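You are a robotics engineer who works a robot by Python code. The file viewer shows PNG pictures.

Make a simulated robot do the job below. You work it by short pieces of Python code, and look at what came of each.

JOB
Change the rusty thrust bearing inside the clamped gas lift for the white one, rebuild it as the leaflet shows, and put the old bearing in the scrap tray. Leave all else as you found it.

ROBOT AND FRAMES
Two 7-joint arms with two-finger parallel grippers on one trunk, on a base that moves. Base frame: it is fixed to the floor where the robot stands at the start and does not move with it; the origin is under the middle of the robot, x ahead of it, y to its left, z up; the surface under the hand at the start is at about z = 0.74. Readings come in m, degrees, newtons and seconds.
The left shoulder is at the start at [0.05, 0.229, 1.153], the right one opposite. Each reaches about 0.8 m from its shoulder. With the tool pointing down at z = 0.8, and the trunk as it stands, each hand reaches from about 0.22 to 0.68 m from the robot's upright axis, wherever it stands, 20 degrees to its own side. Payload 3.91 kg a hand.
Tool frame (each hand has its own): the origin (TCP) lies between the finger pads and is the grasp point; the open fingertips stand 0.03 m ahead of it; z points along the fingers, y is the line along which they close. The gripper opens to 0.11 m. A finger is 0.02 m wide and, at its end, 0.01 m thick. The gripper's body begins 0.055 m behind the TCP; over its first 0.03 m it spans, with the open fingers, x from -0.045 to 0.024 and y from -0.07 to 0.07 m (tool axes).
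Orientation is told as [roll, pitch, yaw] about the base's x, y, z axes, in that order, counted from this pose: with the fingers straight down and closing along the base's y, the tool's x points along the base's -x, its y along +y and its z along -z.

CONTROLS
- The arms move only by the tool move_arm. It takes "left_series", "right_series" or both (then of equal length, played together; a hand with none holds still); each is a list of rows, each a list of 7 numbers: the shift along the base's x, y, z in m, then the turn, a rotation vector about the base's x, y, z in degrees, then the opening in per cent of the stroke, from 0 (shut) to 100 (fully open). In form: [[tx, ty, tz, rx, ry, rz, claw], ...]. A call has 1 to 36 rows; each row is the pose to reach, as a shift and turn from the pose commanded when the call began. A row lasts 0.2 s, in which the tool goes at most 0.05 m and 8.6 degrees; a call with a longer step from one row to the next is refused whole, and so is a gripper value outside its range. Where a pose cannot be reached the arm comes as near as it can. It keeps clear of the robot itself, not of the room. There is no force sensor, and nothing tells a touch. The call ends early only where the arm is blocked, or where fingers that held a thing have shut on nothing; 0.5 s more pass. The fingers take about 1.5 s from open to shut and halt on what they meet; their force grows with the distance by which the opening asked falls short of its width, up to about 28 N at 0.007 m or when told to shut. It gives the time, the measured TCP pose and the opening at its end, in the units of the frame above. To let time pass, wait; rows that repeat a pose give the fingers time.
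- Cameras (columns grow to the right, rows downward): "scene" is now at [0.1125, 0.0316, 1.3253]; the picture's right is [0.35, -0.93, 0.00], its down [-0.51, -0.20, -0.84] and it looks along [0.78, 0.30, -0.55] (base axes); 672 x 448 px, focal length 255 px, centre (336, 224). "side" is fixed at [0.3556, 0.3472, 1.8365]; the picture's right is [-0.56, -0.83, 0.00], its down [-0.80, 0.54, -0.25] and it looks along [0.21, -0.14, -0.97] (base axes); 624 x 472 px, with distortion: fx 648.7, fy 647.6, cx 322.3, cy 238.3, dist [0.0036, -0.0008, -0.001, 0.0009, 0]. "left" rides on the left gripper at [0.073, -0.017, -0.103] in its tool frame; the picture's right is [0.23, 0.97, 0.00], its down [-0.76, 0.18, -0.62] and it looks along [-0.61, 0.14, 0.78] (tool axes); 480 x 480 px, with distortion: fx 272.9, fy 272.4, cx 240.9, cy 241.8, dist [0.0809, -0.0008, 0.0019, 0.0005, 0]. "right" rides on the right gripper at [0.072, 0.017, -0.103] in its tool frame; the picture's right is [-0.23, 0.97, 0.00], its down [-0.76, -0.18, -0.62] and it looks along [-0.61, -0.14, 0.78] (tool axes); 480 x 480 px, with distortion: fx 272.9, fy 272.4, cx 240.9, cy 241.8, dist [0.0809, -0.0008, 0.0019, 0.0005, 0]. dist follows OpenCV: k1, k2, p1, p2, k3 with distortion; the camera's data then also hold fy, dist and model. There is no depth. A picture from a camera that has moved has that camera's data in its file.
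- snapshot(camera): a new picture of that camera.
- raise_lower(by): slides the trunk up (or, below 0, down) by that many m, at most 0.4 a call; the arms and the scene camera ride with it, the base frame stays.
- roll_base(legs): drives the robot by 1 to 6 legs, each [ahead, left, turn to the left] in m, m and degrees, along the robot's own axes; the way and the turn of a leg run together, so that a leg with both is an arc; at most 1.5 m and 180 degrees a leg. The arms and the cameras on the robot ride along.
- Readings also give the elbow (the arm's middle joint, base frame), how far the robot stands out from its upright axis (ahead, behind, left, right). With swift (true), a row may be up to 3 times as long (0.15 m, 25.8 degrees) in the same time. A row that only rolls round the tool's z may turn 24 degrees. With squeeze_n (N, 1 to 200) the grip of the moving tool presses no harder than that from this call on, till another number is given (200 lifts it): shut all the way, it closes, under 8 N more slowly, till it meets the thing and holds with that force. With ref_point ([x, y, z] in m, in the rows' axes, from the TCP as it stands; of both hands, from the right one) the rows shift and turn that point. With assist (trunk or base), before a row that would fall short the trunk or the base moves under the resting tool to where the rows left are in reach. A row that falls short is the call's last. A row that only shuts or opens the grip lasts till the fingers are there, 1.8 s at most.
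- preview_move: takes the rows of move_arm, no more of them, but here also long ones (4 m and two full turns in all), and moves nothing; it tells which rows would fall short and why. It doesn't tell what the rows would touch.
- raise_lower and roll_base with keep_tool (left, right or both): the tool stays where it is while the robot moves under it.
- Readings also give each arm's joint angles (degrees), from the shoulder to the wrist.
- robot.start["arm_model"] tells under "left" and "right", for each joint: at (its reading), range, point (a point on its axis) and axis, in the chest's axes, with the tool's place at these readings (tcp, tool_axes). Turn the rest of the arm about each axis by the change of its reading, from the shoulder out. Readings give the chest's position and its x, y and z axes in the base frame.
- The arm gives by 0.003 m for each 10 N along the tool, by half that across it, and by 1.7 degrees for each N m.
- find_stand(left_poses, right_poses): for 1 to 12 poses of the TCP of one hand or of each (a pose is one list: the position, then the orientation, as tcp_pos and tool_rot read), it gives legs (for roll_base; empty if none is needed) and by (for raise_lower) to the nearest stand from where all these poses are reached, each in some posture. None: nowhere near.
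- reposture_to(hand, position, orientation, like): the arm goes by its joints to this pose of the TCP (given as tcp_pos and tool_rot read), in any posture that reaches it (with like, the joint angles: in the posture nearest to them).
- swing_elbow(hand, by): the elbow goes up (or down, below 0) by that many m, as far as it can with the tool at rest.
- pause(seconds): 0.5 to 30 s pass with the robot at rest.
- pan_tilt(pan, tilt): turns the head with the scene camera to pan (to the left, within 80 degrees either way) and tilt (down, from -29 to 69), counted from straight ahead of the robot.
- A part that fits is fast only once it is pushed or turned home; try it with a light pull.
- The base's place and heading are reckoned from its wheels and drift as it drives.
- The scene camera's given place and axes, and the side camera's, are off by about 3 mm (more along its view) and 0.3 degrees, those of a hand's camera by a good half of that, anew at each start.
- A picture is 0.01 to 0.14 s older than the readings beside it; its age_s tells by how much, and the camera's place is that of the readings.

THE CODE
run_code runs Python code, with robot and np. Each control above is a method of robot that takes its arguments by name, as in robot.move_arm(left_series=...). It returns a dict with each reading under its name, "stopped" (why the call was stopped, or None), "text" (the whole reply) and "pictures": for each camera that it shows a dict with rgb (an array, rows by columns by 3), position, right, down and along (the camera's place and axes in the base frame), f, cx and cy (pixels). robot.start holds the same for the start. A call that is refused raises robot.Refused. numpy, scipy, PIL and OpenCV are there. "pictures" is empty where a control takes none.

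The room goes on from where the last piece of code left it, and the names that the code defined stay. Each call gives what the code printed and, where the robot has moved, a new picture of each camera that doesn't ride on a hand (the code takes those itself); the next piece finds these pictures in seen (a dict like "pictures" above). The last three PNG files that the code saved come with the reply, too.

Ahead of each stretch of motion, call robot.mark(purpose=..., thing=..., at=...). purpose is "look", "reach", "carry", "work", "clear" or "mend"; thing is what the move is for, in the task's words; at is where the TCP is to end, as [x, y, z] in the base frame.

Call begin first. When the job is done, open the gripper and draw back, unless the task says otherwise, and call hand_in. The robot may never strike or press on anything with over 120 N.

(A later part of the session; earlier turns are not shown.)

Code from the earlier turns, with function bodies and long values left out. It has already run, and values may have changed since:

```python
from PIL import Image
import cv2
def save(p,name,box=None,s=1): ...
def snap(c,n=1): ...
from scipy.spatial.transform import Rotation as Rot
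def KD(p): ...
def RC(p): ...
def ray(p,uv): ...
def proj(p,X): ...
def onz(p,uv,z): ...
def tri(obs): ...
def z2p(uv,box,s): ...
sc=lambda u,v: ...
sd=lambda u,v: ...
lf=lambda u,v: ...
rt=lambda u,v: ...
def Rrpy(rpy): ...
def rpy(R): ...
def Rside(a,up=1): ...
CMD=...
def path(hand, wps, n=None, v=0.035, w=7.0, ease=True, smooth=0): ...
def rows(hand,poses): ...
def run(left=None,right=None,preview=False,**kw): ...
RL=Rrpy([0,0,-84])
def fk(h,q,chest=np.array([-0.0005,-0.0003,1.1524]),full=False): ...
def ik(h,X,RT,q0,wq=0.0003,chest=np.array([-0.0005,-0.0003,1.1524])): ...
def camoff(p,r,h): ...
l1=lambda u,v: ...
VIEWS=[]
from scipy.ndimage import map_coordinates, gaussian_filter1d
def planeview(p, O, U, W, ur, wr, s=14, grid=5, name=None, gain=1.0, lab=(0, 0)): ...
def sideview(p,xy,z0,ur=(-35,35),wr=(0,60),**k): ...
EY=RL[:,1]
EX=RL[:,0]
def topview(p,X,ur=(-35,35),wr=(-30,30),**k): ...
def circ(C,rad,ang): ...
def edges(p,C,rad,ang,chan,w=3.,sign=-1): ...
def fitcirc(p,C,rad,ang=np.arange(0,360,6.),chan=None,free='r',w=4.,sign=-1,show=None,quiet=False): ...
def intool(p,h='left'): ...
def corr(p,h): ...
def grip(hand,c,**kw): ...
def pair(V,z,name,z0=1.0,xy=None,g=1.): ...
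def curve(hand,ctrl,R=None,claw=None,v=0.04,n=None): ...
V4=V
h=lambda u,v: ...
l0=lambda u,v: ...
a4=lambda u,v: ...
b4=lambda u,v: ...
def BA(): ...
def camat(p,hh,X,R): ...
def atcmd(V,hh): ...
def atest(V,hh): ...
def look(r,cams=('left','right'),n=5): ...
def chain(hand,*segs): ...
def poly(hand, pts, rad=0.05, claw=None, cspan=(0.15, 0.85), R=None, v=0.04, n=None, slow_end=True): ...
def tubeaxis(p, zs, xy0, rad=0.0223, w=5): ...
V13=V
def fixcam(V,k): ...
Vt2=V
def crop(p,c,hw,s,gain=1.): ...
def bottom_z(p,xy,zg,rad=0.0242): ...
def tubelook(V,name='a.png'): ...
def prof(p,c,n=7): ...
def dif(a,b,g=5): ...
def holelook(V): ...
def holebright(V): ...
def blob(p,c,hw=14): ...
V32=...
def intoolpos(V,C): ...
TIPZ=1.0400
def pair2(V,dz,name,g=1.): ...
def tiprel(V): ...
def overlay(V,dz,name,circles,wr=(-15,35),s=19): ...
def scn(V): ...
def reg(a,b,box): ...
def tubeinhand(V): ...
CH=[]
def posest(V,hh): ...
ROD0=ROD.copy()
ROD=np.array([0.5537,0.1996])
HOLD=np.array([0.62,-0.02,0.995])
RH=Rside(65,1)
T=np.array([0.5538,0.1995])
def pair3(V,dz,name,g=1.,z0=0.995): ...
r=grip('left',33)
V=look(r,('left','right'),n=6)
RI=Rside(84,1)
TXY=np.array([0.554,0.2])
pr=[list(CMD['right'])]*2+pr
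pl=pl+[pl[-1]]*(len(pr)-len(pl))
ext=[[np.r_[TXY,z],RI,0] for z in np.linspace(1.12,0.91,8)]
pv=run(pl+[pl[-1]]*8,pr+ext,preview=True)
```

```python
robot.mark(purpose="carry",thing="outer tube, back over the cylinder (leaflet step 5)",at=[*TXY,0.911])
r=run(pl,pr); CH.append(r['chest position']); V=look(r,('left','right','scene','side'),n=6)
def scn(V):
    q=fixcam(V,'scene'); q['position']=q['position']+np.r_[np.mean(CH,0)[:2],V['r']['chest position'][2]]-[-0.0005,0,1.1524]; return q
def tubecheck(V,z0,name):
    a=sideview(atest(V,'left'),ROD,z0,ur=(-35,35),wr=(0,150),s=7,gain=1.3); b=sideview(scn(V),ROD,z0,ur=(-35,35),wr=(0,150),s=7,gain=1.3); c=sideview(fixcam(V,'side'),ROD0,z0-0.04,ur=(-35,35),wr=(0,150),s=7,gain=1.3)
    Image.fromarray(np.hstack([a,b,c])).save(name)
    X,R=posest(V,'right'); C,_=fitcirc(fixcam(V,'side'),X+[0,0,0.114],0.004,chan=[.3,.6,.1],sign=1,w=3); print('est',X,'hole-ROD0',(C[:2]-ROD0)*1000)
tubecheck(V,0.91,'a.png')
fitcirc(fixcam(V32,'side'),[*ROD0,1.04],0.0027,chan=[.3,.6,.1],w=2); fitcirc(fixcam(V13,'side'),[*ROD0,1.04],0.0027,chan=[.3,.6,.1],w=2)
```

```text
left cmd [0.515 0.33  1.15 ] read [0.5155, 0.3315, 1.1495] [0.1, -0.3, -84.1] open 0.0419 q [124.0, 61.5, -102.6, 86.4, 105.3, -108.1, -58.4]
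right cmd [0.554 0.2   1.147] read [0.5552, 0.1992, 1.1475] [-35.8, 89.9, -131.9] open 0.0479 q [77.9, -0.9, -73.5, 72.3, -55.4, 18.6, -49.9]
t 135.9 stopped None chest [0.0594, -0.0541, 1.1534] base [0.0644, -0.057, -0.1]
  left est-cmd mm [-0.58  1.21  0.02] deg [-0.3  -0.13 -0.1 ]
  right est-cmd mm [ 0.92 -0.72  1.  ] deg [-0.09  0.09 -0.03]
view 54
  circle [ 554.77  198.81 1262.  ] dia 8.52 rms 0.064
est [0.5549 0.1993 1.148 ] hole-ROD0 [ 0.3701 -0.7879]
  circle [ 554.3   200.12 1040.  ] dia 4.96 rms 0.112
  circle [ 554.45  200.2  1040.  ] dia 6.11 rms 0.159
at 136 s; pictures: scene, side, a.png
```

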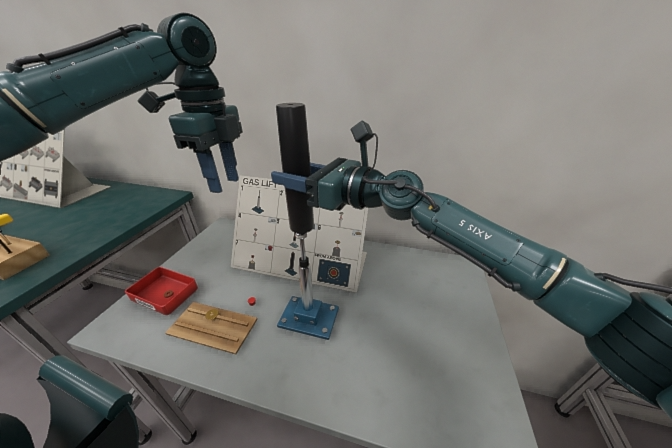

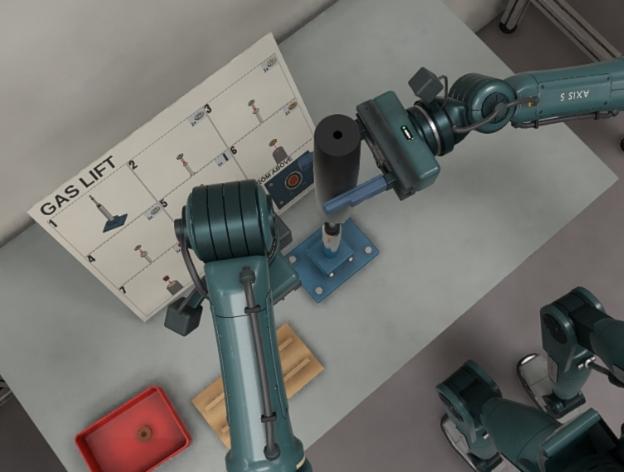

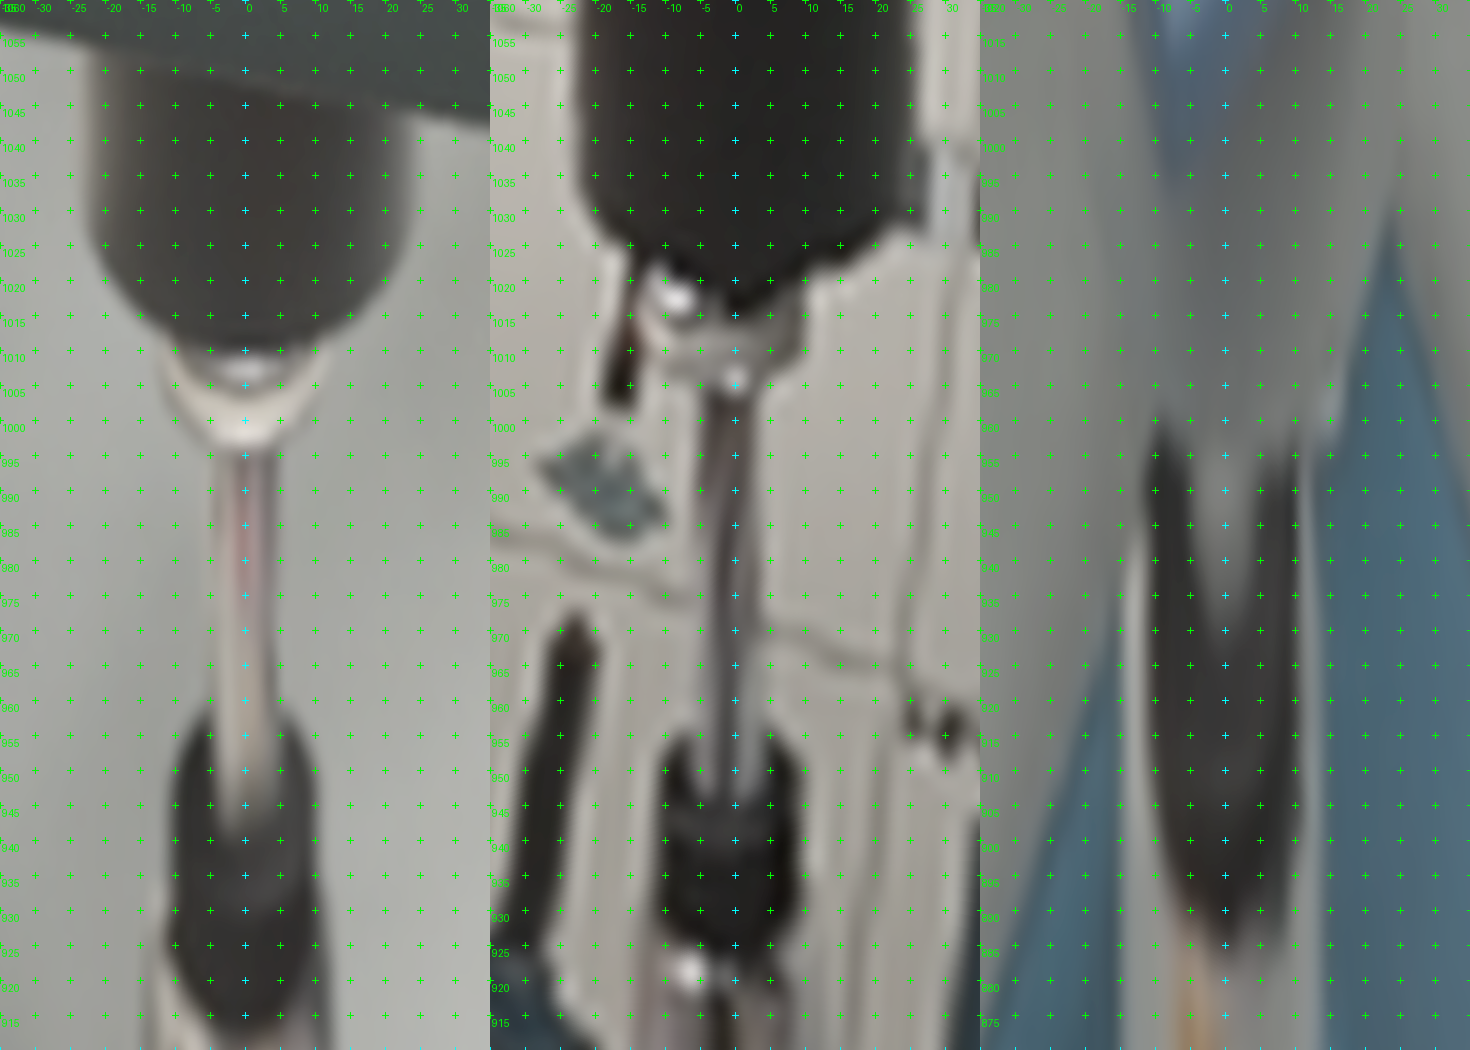

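```python
def cylaxis(p,zs,xy0,rad,w=4,dark=True):
    d=np.r_[xy0,0]-np.r_[p['position'][:2],0]; D=np.linalg.norm(d); d/=D; U=np.array([d[1],-d[0],0])
    g=cv2.cvtColor(p['rgb'],cv2.COLOR_RGB2GRAY).astype(float); e=[]
    for sg in (-1,1):
        us=sg*(rad+np.arange(-w-3,w+3,0.05)*1e-3); pr=0
        for z in zs:
            uv=proj(p,np.r_[xy0,z]+us[:,None]*U); pr=pr+map_coordinates(g,[uv[:,1],uv[:,0]],order=1,mode='nearest')
        gr=gaussian_filter1d(pr,15,order=1); gr[:60]=0; gr[-60:]=0; e.append(us[np.argmax(gr)]*1000)
    return round(float(np.mean(e)),2),round(float(e[1]-e[0]),2)
zr=lambda a,b:np.arange(a,b,0.001)
c=scn(V); l=atest(V,'left'); s=fixcam(V,'side')
print('scene: bumper',cylaxis(c,zr(0.93,0.95),ROD,0.01),'rod',cylaxis(c,zr(0.965,1.0),ROD,0.0045,2),'cyl',cylaxis(c,zr(0.88,0.92),ROD,0.014,3))
for a in (1.045,1.07,1.095,1.18,1.21,1.235): print('  tube',a,cylaxis(c,zr(a,a+0.022),ROD,0.0235))
print('left: bumper',cylaxis(l,zr(0.935,0.95),ROD,0.01),'rod',cylaxis(l,zr(0.965,0.995),ROD,0.005,2),'tube',cylaxis(l,zr(1.033,1.042),ROD,0.024))
print('side: bumper',cylaxis(s,zr(0.925,0.945),ROD0,0.01))
for a in (1.04,1.17,1.24): print('  tube',a,cylaxis(s,zr(a,a+0.022),ROD0,0.0235))
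c=fixcam(Vt2,'scene'); print('before: bumper',cylaxis(c,zr(0.93,0.95),ROD0,0.01),[cylaxis(c,zr(a,a+0.022),ROD0,0.0235) for a in (1.07,1.1,1.21,1.26)])
c=fixcam(V4,'scene'); print('seated',[cylaxis(c,zr(a,a+0.022),ROD0,0.0235) for a in (0.83,0.86,0.97,1.0)])
```

```text
scene: bumper (-1.05, 21.7) rod (-1.17, 8.75) cyl (-0.52, 28.65)
  tube 1.045 (1.45, 49.1)
  tube 1.07 (1.35, 48.9)
  tube 1.095 (0.97, 48.65)
  tube 1.18 (0.85, 48.4)
  tube 1.21 (0.67, 46.95)
  tube 1.235 (0.6, 45.7)
left: bumper (-0.15, 21.0) rod (-0.15, 9.7) tube (0.7, 46.0)
side: bumper (-0.32, 21.65)
  tube 1.04 (3.97, 46.95)
  tube 1.17 (1.97, 47.15)
  tube 1.24 (0.7, 45.9)
before: bumper (-0.8, 21.3) [(1.02, 48.05), (1.05, 49.7), (1.57, 48.95), (1.72, 45.65)]
seated [(0.0, 47.0), (-0.92, 47.45), (-0.77, 47.35), (-0.03, 44.55)]
at 136 s; pictures: none, as the robot has not moved
```

```python
RI2=Rot.from_euler('x',0.35,degrees=True).as_matrix()@RI; TXY=np.array([0.554,0.2016])
pr=[[np.r_[TXY,z],RI2,0] for z in (1.143,1.137,1.129,1.119,1.106,1.090,1.074,1.061,1.054)]
r=run(right=pr); CH.append(r['chest position']); V=look(r,('left','right','scene','side'),n=6)
tubecheck(V,0.86,'a.png')
def mouth(V):
    X,_=posest(V,'right'); m=X[2]-0.112; c=scn(V); l=atest(V,'left')
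    a0=cylaxis(c,zr(max(0.8,m-0.07),m-0.035),ROD,0.014,3); a=cylaxis(c,zr(m+0.005,m+0.06),ROD,0.024); at=cylaxis(c,zr(m+0.17,m+0.222),ROD,0.023)
    b=cylaxis(l,zr(m+0.005,m+0.04),ROD,0.024); b2=cylaxis(l,zr(1.0,1.035),ROD,0.024)
    print('scene cyl',a0,'mouth',a,'top',at,'left mouth',b,'left at 1.02',b2)
    print('mouth offset',np.linalg.solve([[-0.954,-0.3],[0.504,-0.864]],[b[0]+0.15,a[0]+0.9]))
mouth(V)
```

```text
right cmd [0.554  0.2016 1.054 ] read [0.5533, 0.1995, 1.0538] [-138.9, 89.5, 125.0] open 0.0479 q [62.4, -3.0, -68.6, 69.0, -56.6, 21.8, -65.6]
t 138.1 stopped None chest [0.0595, -0.0541, 1.1534] base [0.0644, -0.057, -0.1]
  left est-cmd mm [-0.57  1.27  0.02] deg [-0.3  -0.13 -0.1 ]
  right est-cmd mm [-0.77 -1.59 -0.49] deg [ 0.09  0.3  -0.1 ]
view 55
  circle [ 553.41  199.61 1167.51] dia 8.56 rms 0.086
est [0.5532 0.2    1.0535] hole-ROD0 [-0.9874  0.0072]
scene cyl (1.47, 24.95) mouth (-1.87, 47.85) top (-1.07, 46.35) left mouth (1.0, 47.8) left at 1.02 (0.42, 46.15)
mouth offset [-1.3169  0.3545]
at 138 s; pictures: scene, side, a.png
```

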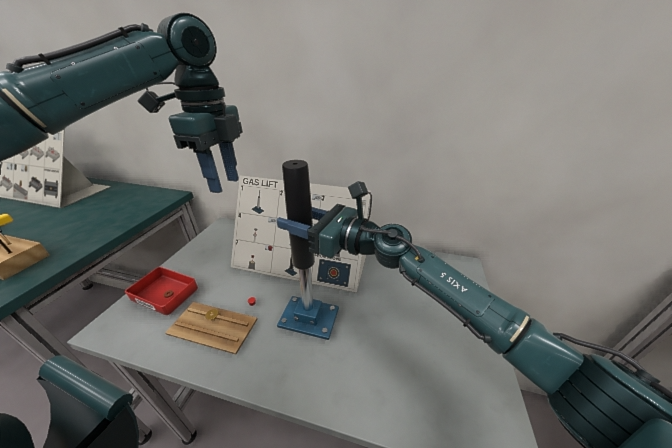

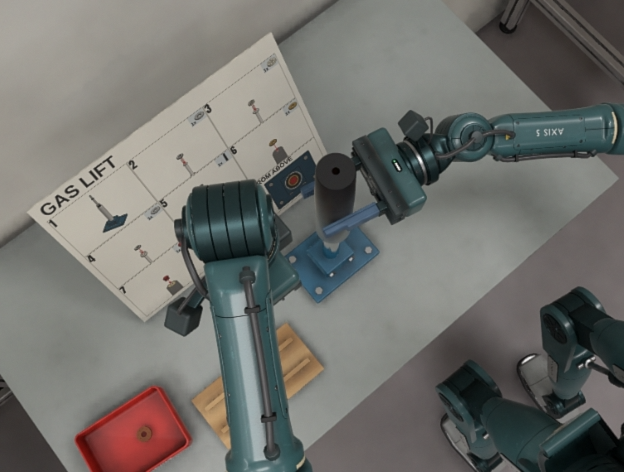

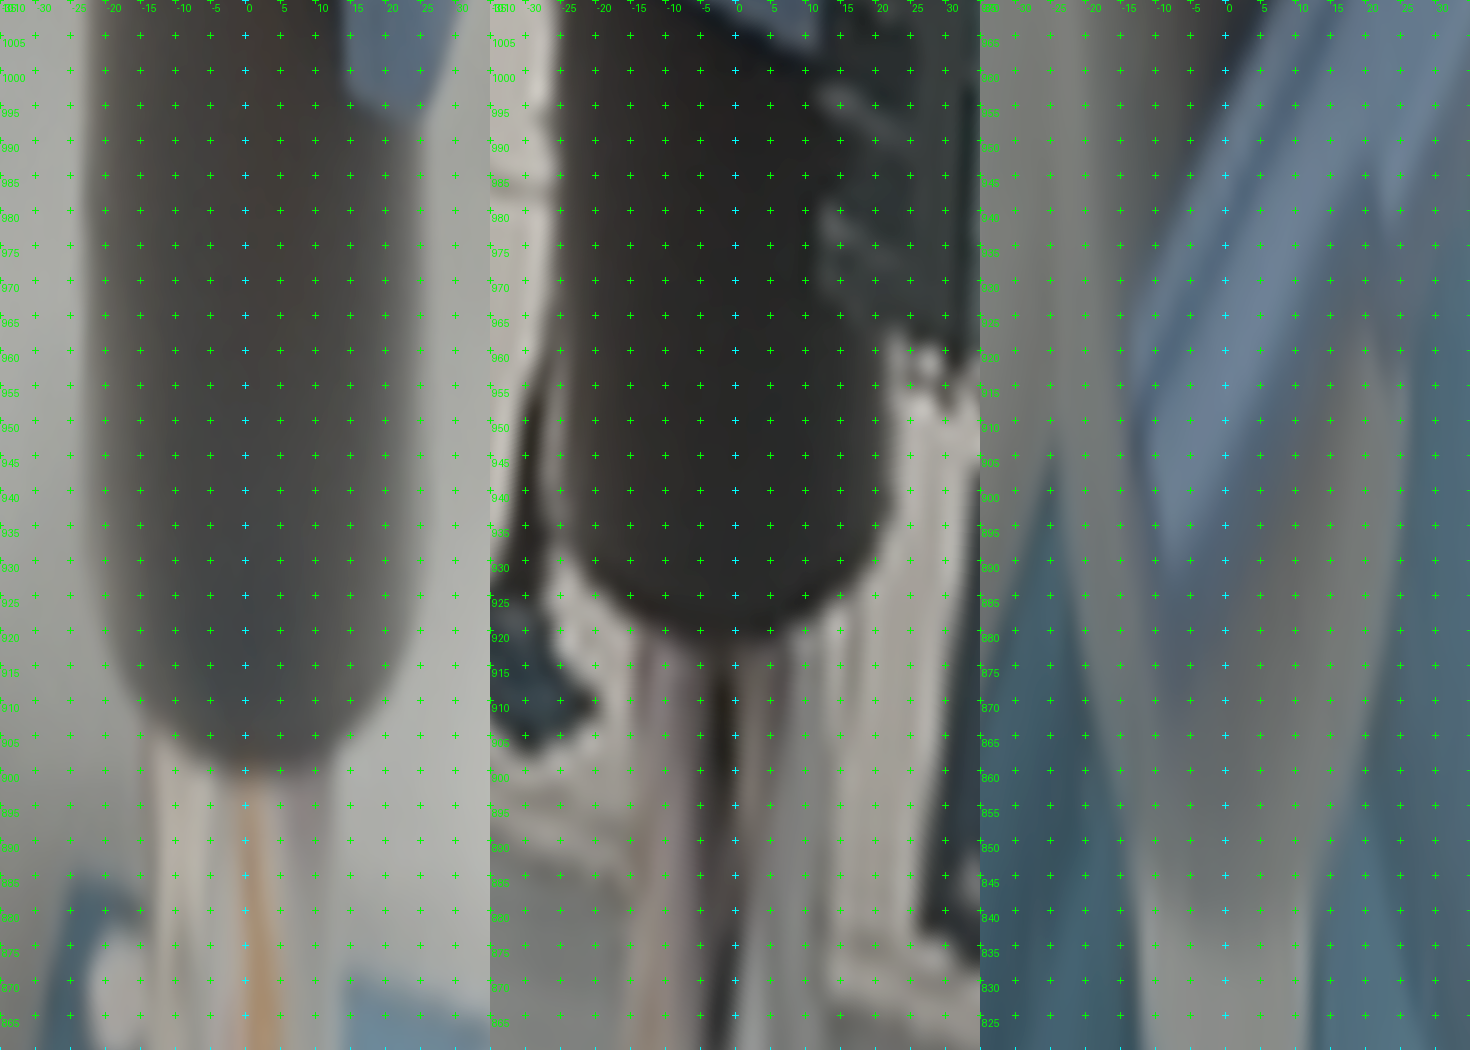

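```python
TXY=np.array([0.5549,0.2013]); RI2=Rot.from_euler('y',-0.1,degrees=True).as_matrix()@RI2
r=run(right=[[np.r_[TXY,z],RI2,0] for z in (1.050,1.045,1.040,1.035)]); V=look(r,('left','right','scene','side'),n=3); mouth(V)
X,_=posest(V,'right'); bz=np.median(bottom_z(atest(V,'left'),ROD,X[2]-0.113))-X[2]*1000; bz0=np.median(bottom_z(atest(VIEWS[55],'left'),ROD,0.9405))-1053.5; print(bz,bz0)
if abs(X[2]-1.035)<0.002 and abs(bz-bz0)<2.5:
    r=run(right=poly('right',[[*TXY,0.932]],v=0.015)); CH.append(r['chest position']); V=look(r,('left','right','scene','side'),n=6)
tubecheck(V,0.90,'a.png')
X,_=posest(V,'right')
a=topview(atest(V,'left'),[*ROD,X[2]+0.116],ur=(-25,25),wr=(-25,25),gain=1.5); b=topview(fixcam(V,'side'),[0.5544,0.2001,X[2]+0.116],ur=(-25,25),wr=(-25,25),gain=1.5)
Image.fromarray(np.hstack([a,b])).save('b.png')
```

```text
right cmd [0.5549 0.2013 1.035 ] read [0.5549, 0.2013, 1.0349] [-127.6, 89.6, 136.3] open 0.0479 q [59.7, -4.1, -67.1, 66.8, -56.4, 23.5, -69.5]
t 139.3 stopped None chest [0.0594, -0.0542, 1.1534] base [0.0644, -0.057, -0.1]
  left est-cmd mm [-0.6   1.21  0.08] deg [-0.3  -0.13 -0.1 ]
  right est-cmd mm [-0.02  0.4  -0.4 ] deg [-0.07  0.42 -0.07]
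view 56
scene cyl (1.52, 25.05) mouth (-0.52, 47.35) top (-0.9, 46.1) left mouth (-1.22, 48.05) left at 1.02 (-2.4, 45.5)
mouth offset [1.0646 0.1812]
-114.00057692787266 -114.0
right cmd [0.5549 0.2013 0.932 ] read [0.5549, 0.2007, 0.9333] [167.0, 89.5, 71.0] open 0.0479 q [46.5, -10.0, -58.2, 53.3, -54.0, 33.3, -92.6]
t 141.5 stopped None chest [0.0594, -0.0541, 1.1534] base [0.0644, -0.057, -0.1]
  left est-cmd mm [-0.62  1.27  0.03] deg [-0.34 -0.13 -0.1 ]
  right est-cmd mm [ 0.04 -0.14 -0.18] deg [ 0.13 -0.04  0.  ]
view 57
  circle [ 557.08  199.31 1045.82] dia 3.74 rms 0.746
est [0.5549 0.2012 0.9318] hole-ROD0 [ 2.678  -0.2946]
at 142 s; pictures: scene, side, a.png, b.png
```

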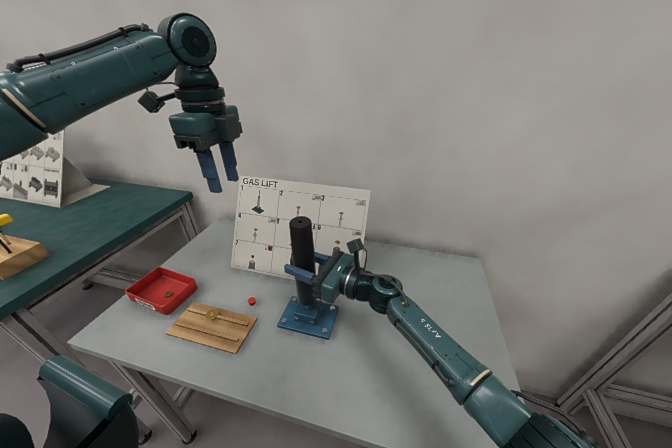

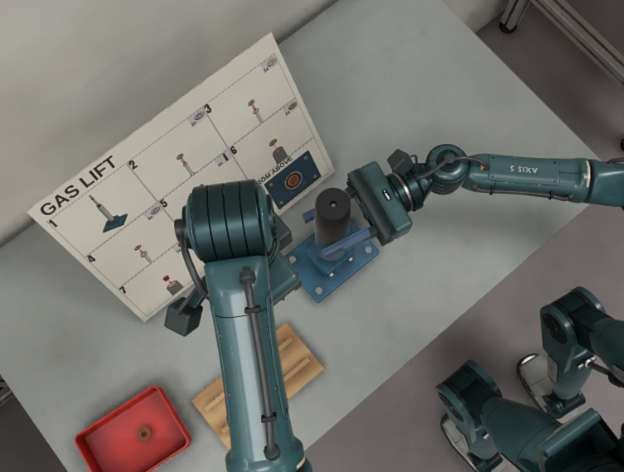

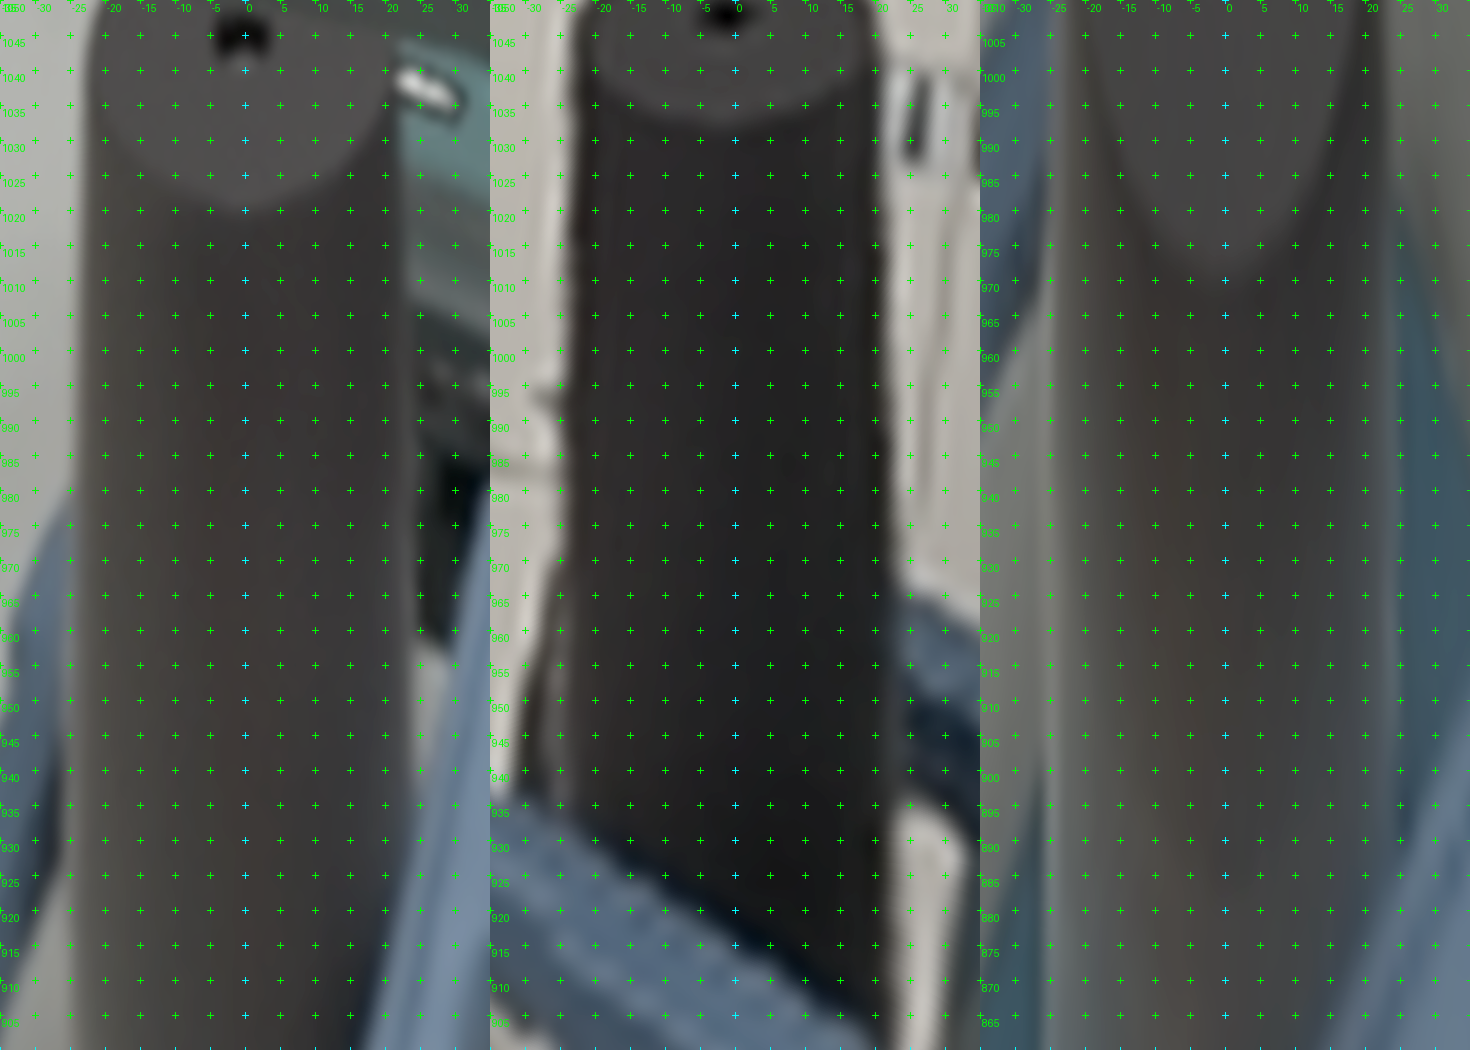

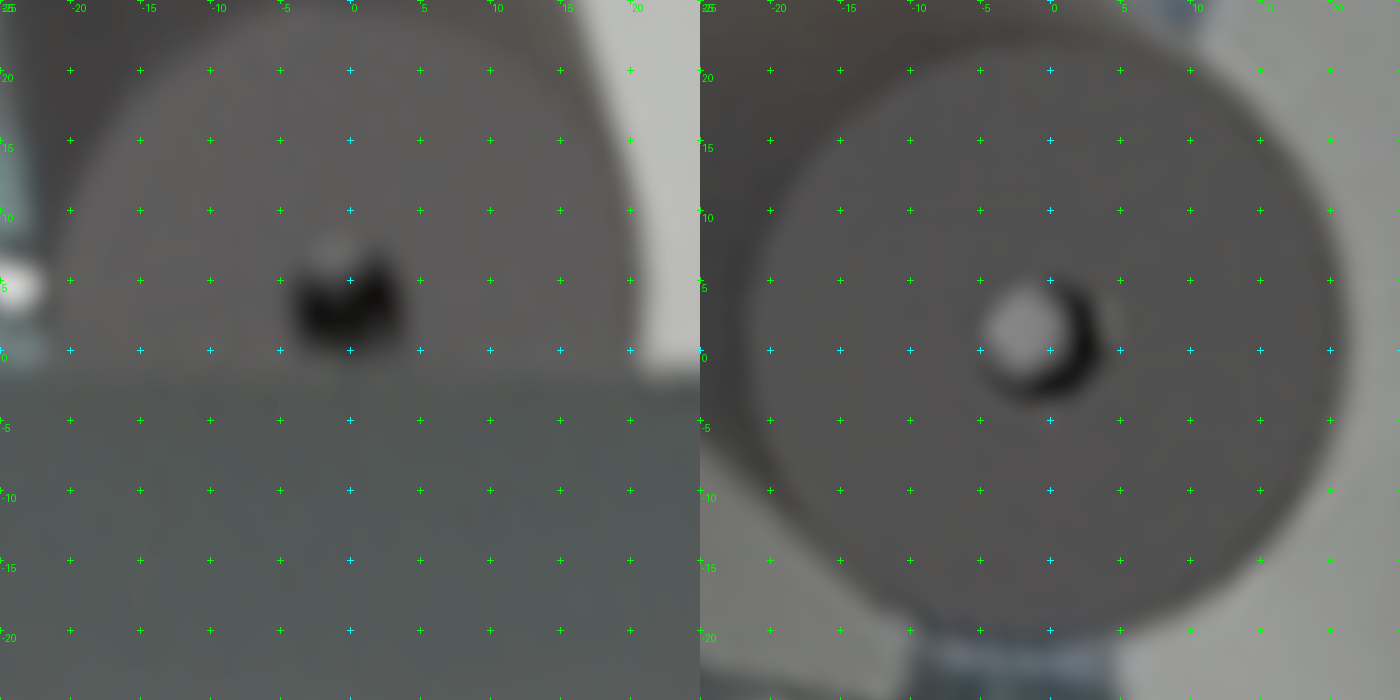

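```python
r=run(right=[[np.r_[TXY,z],RI2,0] for z in (0.930,0.9275,0.9245,0.921,0.917,0.9135,0.9112,0.9102)]); CH.append(r['chest position']); V=look(r,('left','right','scene','side'),n=6)
a=sideview(atest(V,'left'),ROD,0.985,ur=(-28,28),wr=(0,65),s=9,gain=1.4); b=sideview(scn(V),ROD,0.985,ur=(-28,28),wr=(0,65),s=9,gain=1.4); c=sideview(fixcam(V13,'scene'),ROD0,0.985,ur=(-28,28),wr=(0,65),s=9,gain=1.4)
Image.fromarray(np.hstack([a,b,c])).save('a.png')
a=topview(fixcam(V13,'side'),[0.5544,0.2001,1.0253],ur=(-25,25),wr=(-25,25),gain=1.5); b=topview(fixcam(V,'side'),[0.5544,0.2001,1.0253],ur=(-25,25),wr=(-25,25),gain=1.5)
Image.fromarray(np.hstack([a,b])).save('b.png')
```

```text
right cmd [0.5549 0.2013 0.9102] read [0.5544, 0.2008, 0.9115] [172.8, 89.5, 76.9] open 0.0479 q [44.9, -11.8, -56.2, 48.9, -53.1, 35.8, -97.5]
t 143.3 stopped None chest [0.0592, -0.0543, 1.1535] base [0.0644, -0.057, -0.1]
  left est-cmd mm [-0.85  1.17  0.22] deg [-0.3  -0.14 -0.1 ]
  right est-cmd mm [-0.31  0.01  1.41] deg [0.17 0.   0.02]
view 58
at 143 s; pictures: scene, side, a.png, b.png
```

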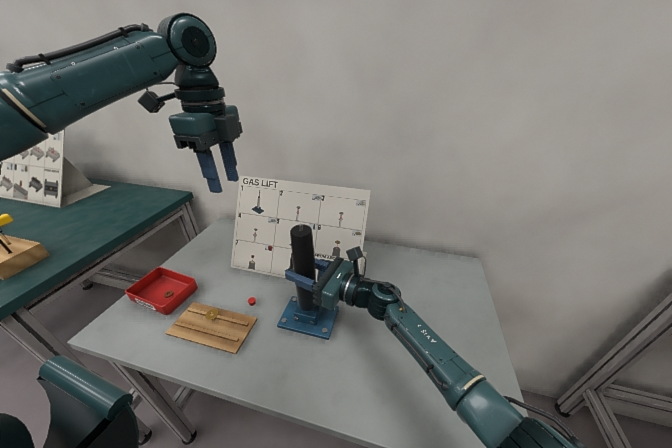

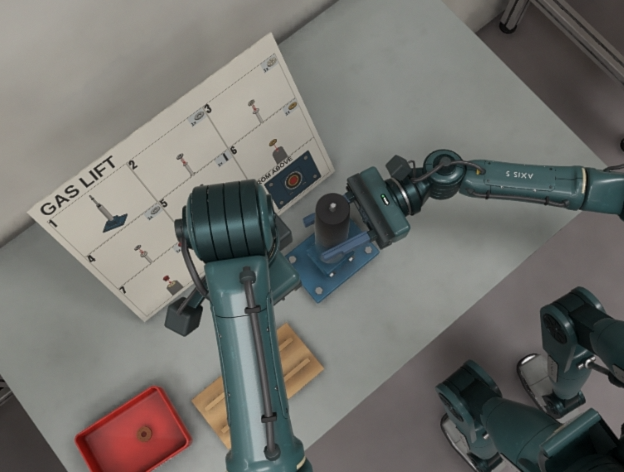

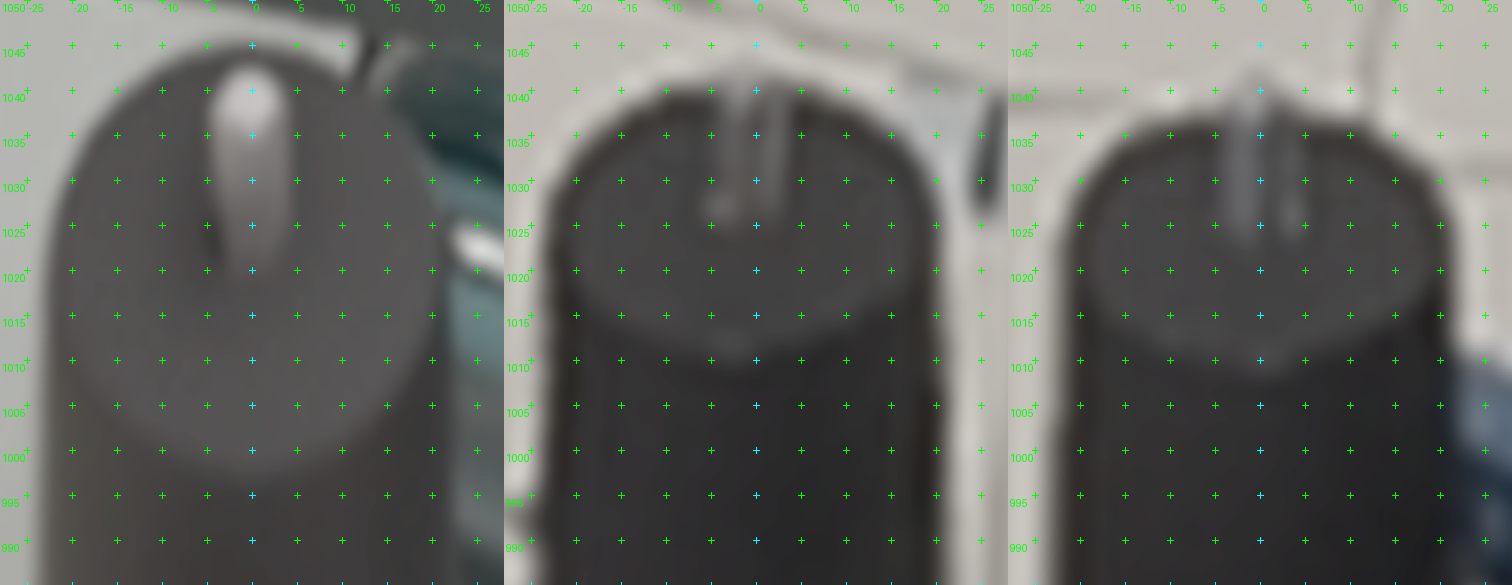

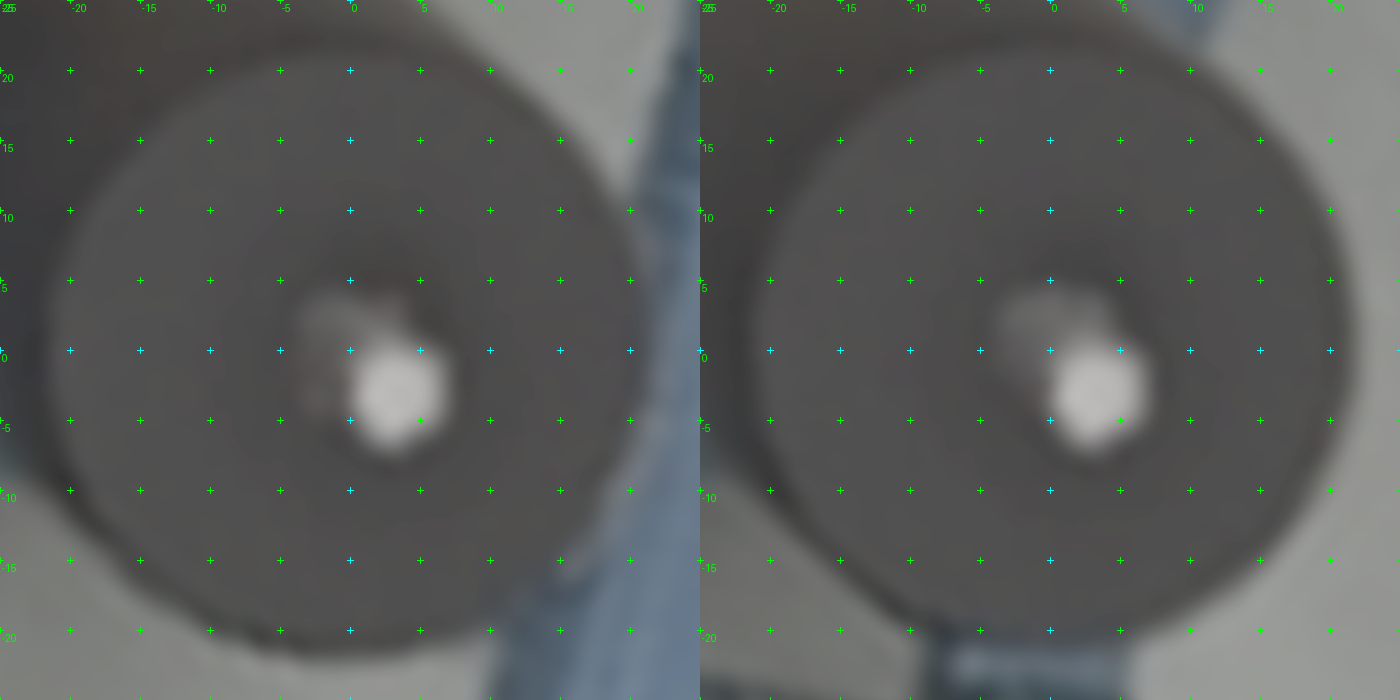

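```python
OB=np.r_[ROD,0.985]-0.105*RI[:,2]
robot.mark(purpose="clear",thing="outer tube",at=OB.tolist())
r=grip('right',62)
BR=np.array([0.4615,0.4369])
pl=poly('left',[[*BR,1.0],[*BR,0.798]],rad=[(0.1,0.12)],v=0.04)
pr=poly('right',[np.r_[ROD,0.92]-0.065*RI[:,2],OB],rad=0.03,R=RI,n=len(pl),claw=75)
robot.mark(purpose="reach",thing="brass washer on the rail",at=[*BR,0.7855])
r=run(pl,pr); CH.append(r['chest position']); V=look(r,('left','right','scene','side'),n=6); Vseat=V
topview(atcmd(V,'left'),[*BR,0.7575],name='a.png')
fitcirc(atcmd(V,'left'),[*BR,0.7575],0.0047,chan=[.3,.6,.1],sign=1,ang=np.r_[-20:200:5])
a=sideview(atest(V,'right'),ROD,1.0,ur=(-28,28),wr=(0,55),s=13,gain=1.5); b=sideview(atest(VIEWS[11],'right'),ROD0,1.0,ur=(-28,28),wr=(0,55),s=13,gain=1.5)
Image.fromarray(np.hstack([a,b])).save('b.png')
```

```text
right cmd [0.5549 0.2013 0.9102] read [0.5545, 0.2008, 0.9109] [173.0, 89.5, 77.1] open 0.0681 q [44.9, -11.9, -56.1, 48.7, -53.1, 36.0, -97.8]
t 144.1 stopped None chest [0.0591, -0.0543, 1.1534] base [0.0644, -0.057, -0.1]
left cmd [0.4615 0.4369 0.798 ] read [0.4619, 0.4371, 0.7988] [0.1, -0.3, -84.1] open 0.0419 q [92.1, 75.3, -123.7, 87.6, 92.4, -58.3, -72.7]
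right cmd [0.5427 0.0952 0.985 ] read [0.5426, 0.0932, 0.984] [157.3, 89.9, 61.4] open 0.0821 q [48.7, 12.7, -62.3, 82.2, -56.0, 28.8, -74.5]
t 147.1 stopped None chest [0.0591, -0.0543, 1.1538] base [0.0644, -0.057, -0.1]
  left est-cmd mm [-0.73  0.2   0.46] deg [-0.24 -0.09 -0.11]
  right est-cmd mm [ 0.78 -0.85 -1.09] deg [ 0.11 -0.09  0.2 ]
view 59
  circle [462.24 436.12 757.5 ] dia 9.77 rms 0.076
at 147 s; pictures: scene, side, a.png, b.png
```

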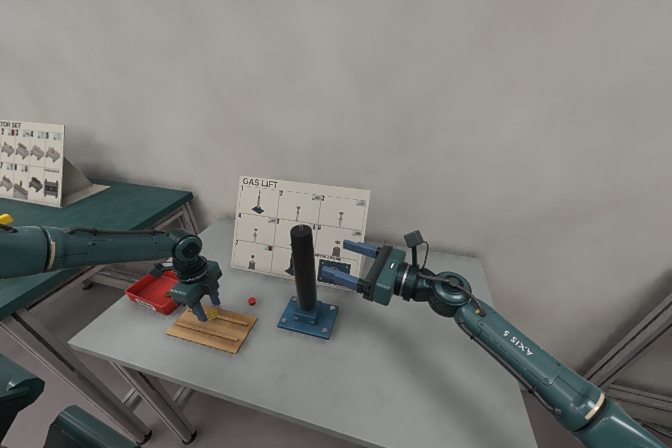

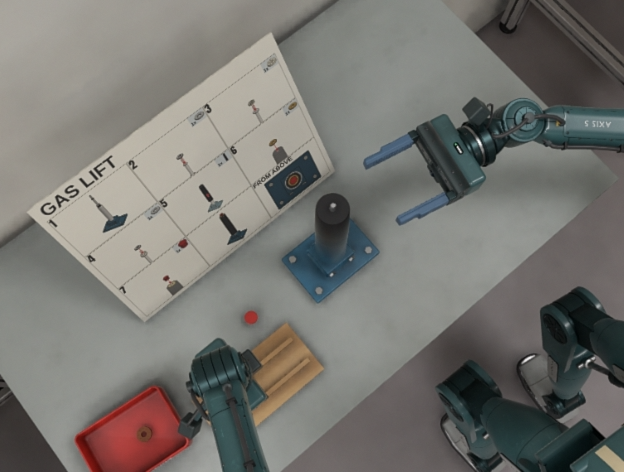

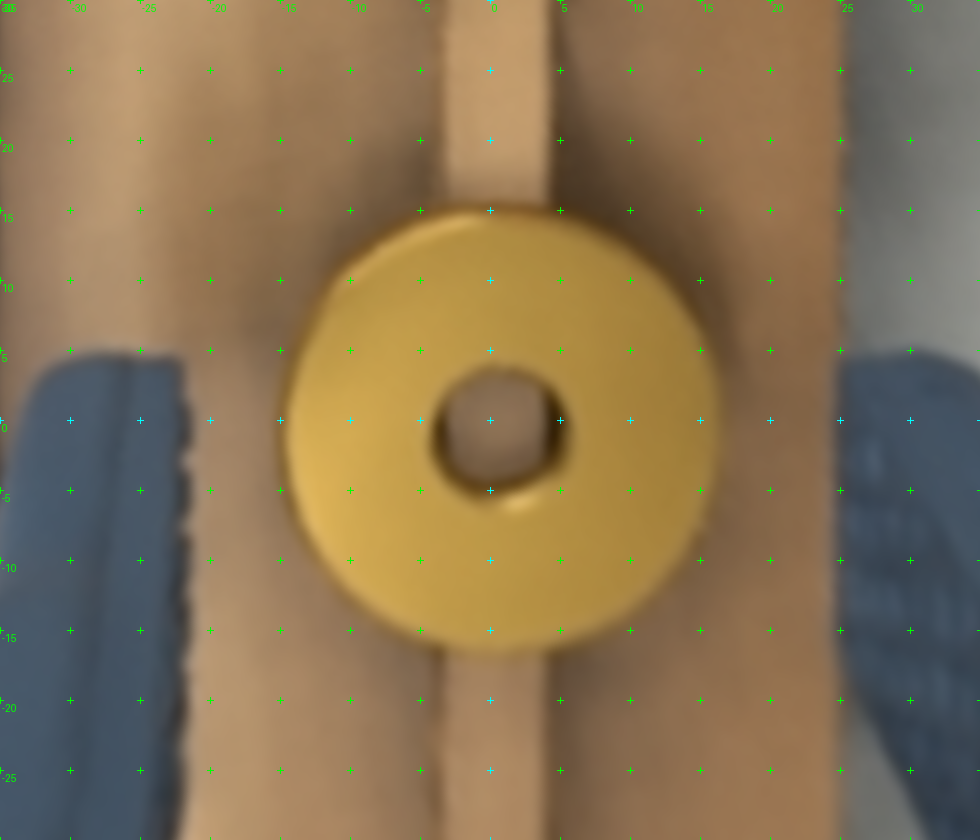

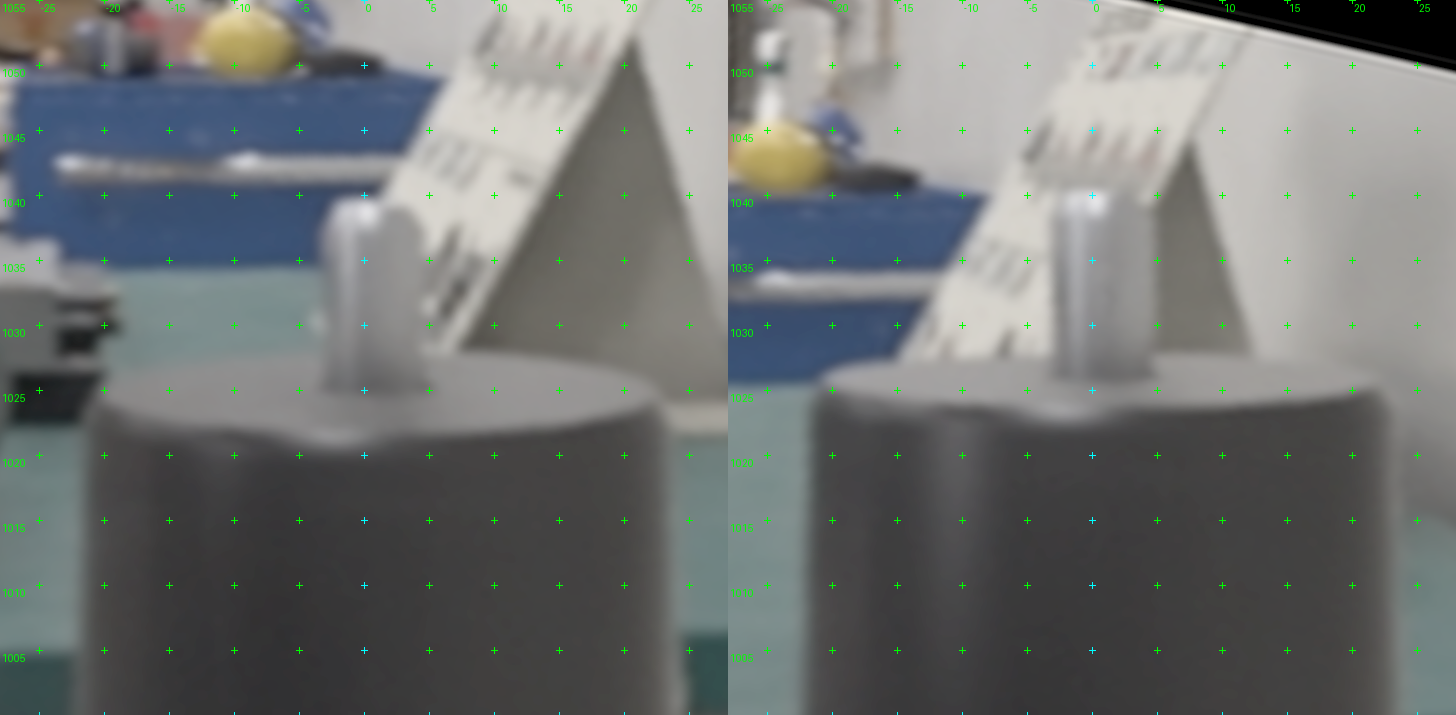

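```python
G=np.array([0.4621,0.436,0.7842])
r=run(poly('left',[G],n=3))
r=grip('left',0,squeeze_n=12); V=look(r,('left',))
C,_=fitcirc(atcmd(V,'left'),G-[0,0,0.0272],0.0048,chan=[.3,.6,.1],sign=1,ang=np.r_[-20:200:5]); hc=intoolpos(V,C); print(hc)
if 0.029<r['left_opening']<0.034 and np.abs(hc[:2]).max()<3:
    T=np.array([0.5541,0.1998])-(hc[0]*EX+hc[1]*EY)[:2]*1e-3
    pl=poly('left',[[*G[:2],1.09],[*T,1.108],[*T,1.0738]],rad=[(0.2,0.14),(0.05,0.02)],v=0.038)
    robot.mark(purpose="carry",thing="brass washer, onto the rod (leaflet step 6)",at=[*T,1.056])
    r=run(pl); CH.append(r['chest position']); V=look(r,('left','right'),n=6)
    X,_=posest(V,'left'); zt=(X[2]-TIPZ)*1000; print(zt)
    overlay(V,0.0272,'a.png',[((hc[0],hc[1],zt),2.7,'red'),((hc[0],hc[1],zt+1.3),4,'red'),((hc[0],hc[1],zt+14.7),21,'yellow'),((hc[0],hc[1],27.2),4.9,'cyan')],wr=(-20,32))
    sideview(atest(V,'right'),ROD,1.01,ur=(-32,32),wr=(0,50),s=13,gain=1.5,name='b.png')
```

```text
left cmd [0.4621 0.436  0.7842] read [0.4614, 0.4358, 0.784] [0.1, -0.3, -84.1] open 0.0419 q [89.8, 73.8, -123.9, 86.2, 92.7, -55.9, -72.5]
t 148.2 stopped None chest [0.0591, -0.0543, 1.1538] base [0.0644, -0.057, -0.1]
left cmd [0.4621 0.436  0.7842] read [0.4616, 0.4359, 0.7838] [0.1, -0.3, -84.1] open 0.0314 q [89.8, 73.8, -123.8, 86.1, 92.8, -55.9, -72.5]
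t 149.3 stopped None chest [0.0591, -0.0543, 1.1538] base [0.0644, -0.057, -0.1]
  left est-cmd mm [-0.89 -0.31  0.19] deg [-0.28 -0.14 -0.08]
view 60
  circle [462.18 436.49 757.  ] dia 9.94 rms 0.078
[ 0.48  0.13 27.2 ]
left cmd [0.554  0.1993 1.0738] read [0.5548, 0.201, 1.0754] [0.0, -0.4, -84.1] open 0.0314 q [113.0, 46.9, -102.8, 90.3, 105.7, -94.0, -41.8]
t 153.1 stopped None chest [0.06, -0.0542, 1.1531] base [0.0644, -0.057, -0.1]
  left est-cmd mm [0.46 0.57 0.75] deg [-0.29 -0.08 -0.1 ]
  right est-cmd mm [ 0.82 -0.9  -0.89] deg [ 0.17 -0.08  0.27]
view 61
34.54829678800486
at 153 s; pictures: scene, side, a.png, b.png
```

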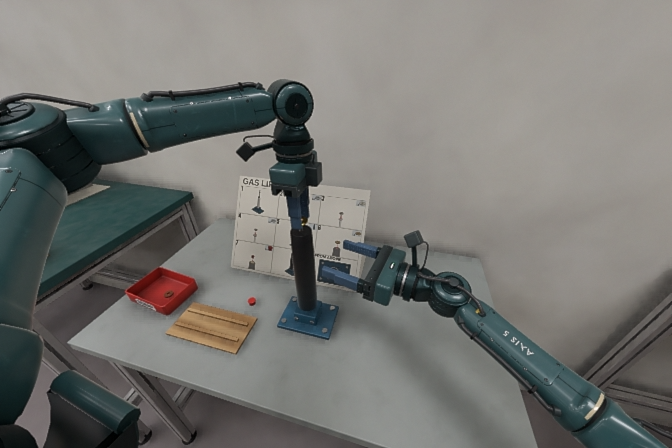

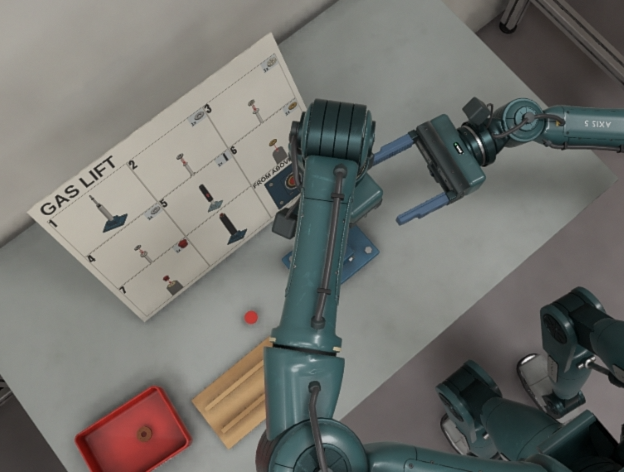

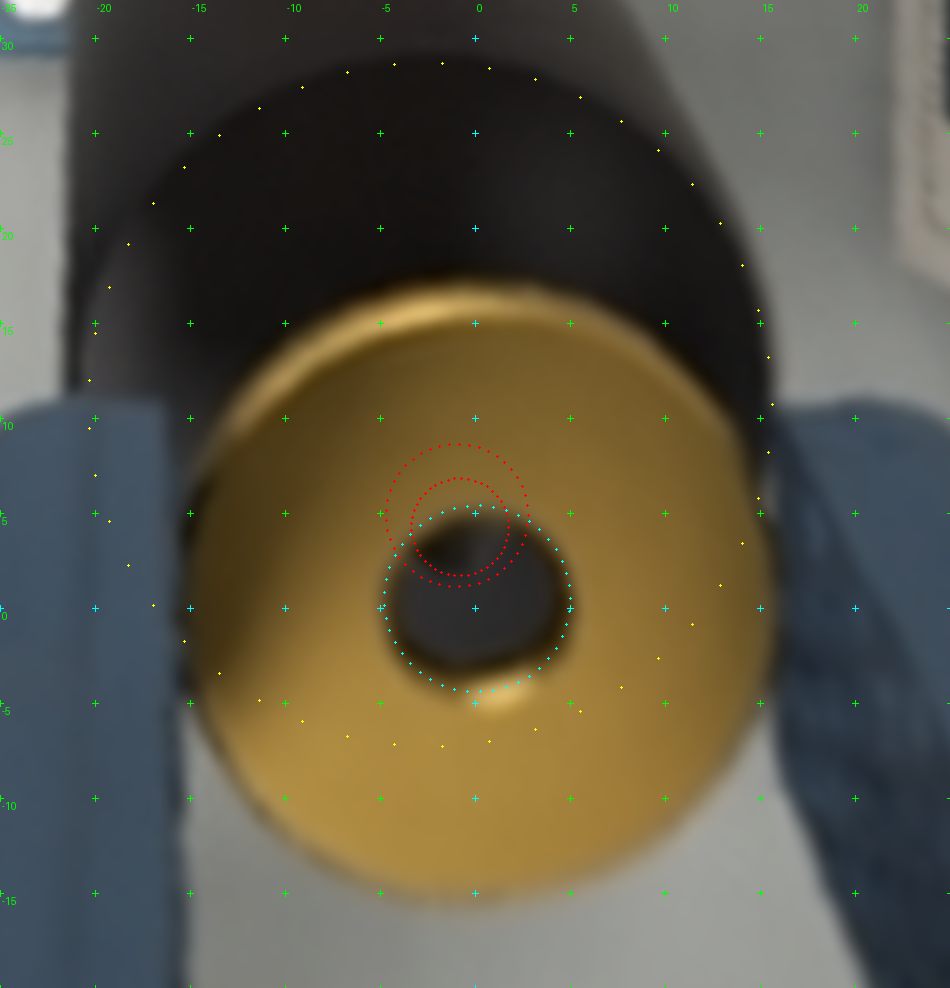

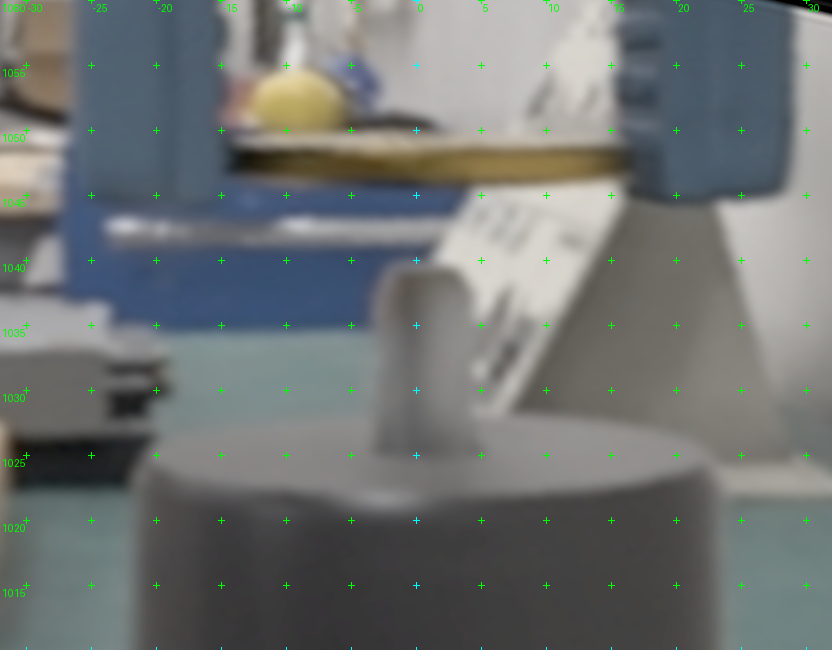

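```python
T=T+[0.0001,-0.0005]
r=run([[np.r_[T,z],RL,0] for z in (1.071,1.068,1.065,1.061,1.057,1.0549)]); V=look(r,('left','right'),n=4); tiprel(V); pair3(V,0.0255,'a.png')
```

```text
left cmd [0.5541 0.1988 1.0549] read [0.554, 0.1994, 1.0558] [0.0, -0.3, -84.1] open 0.0314 q [111.0, 47.4, -103.1, 91.6, 104.3, -92.0, -41.1]
t 154.8 stopped None chest [0.06, -0.0542, 1.1531] base [0.0644, -0.057, -0.1]
  left est-cmd mm [-0.06 -0.4   0.33] deg [-0.26 -0.07 -0.04]
  right est-cmd mm [ 0.87 -0.87 -0.89] deg [ 0.17 -0.08  0.21]
view 62
  circle [ 553.73  200.92 1039.67] dia 5.36 rms 0.061
tip in tool [ 2.14 -0.17 15.23]
at 155 s; pictures: scene, side, a.png
```

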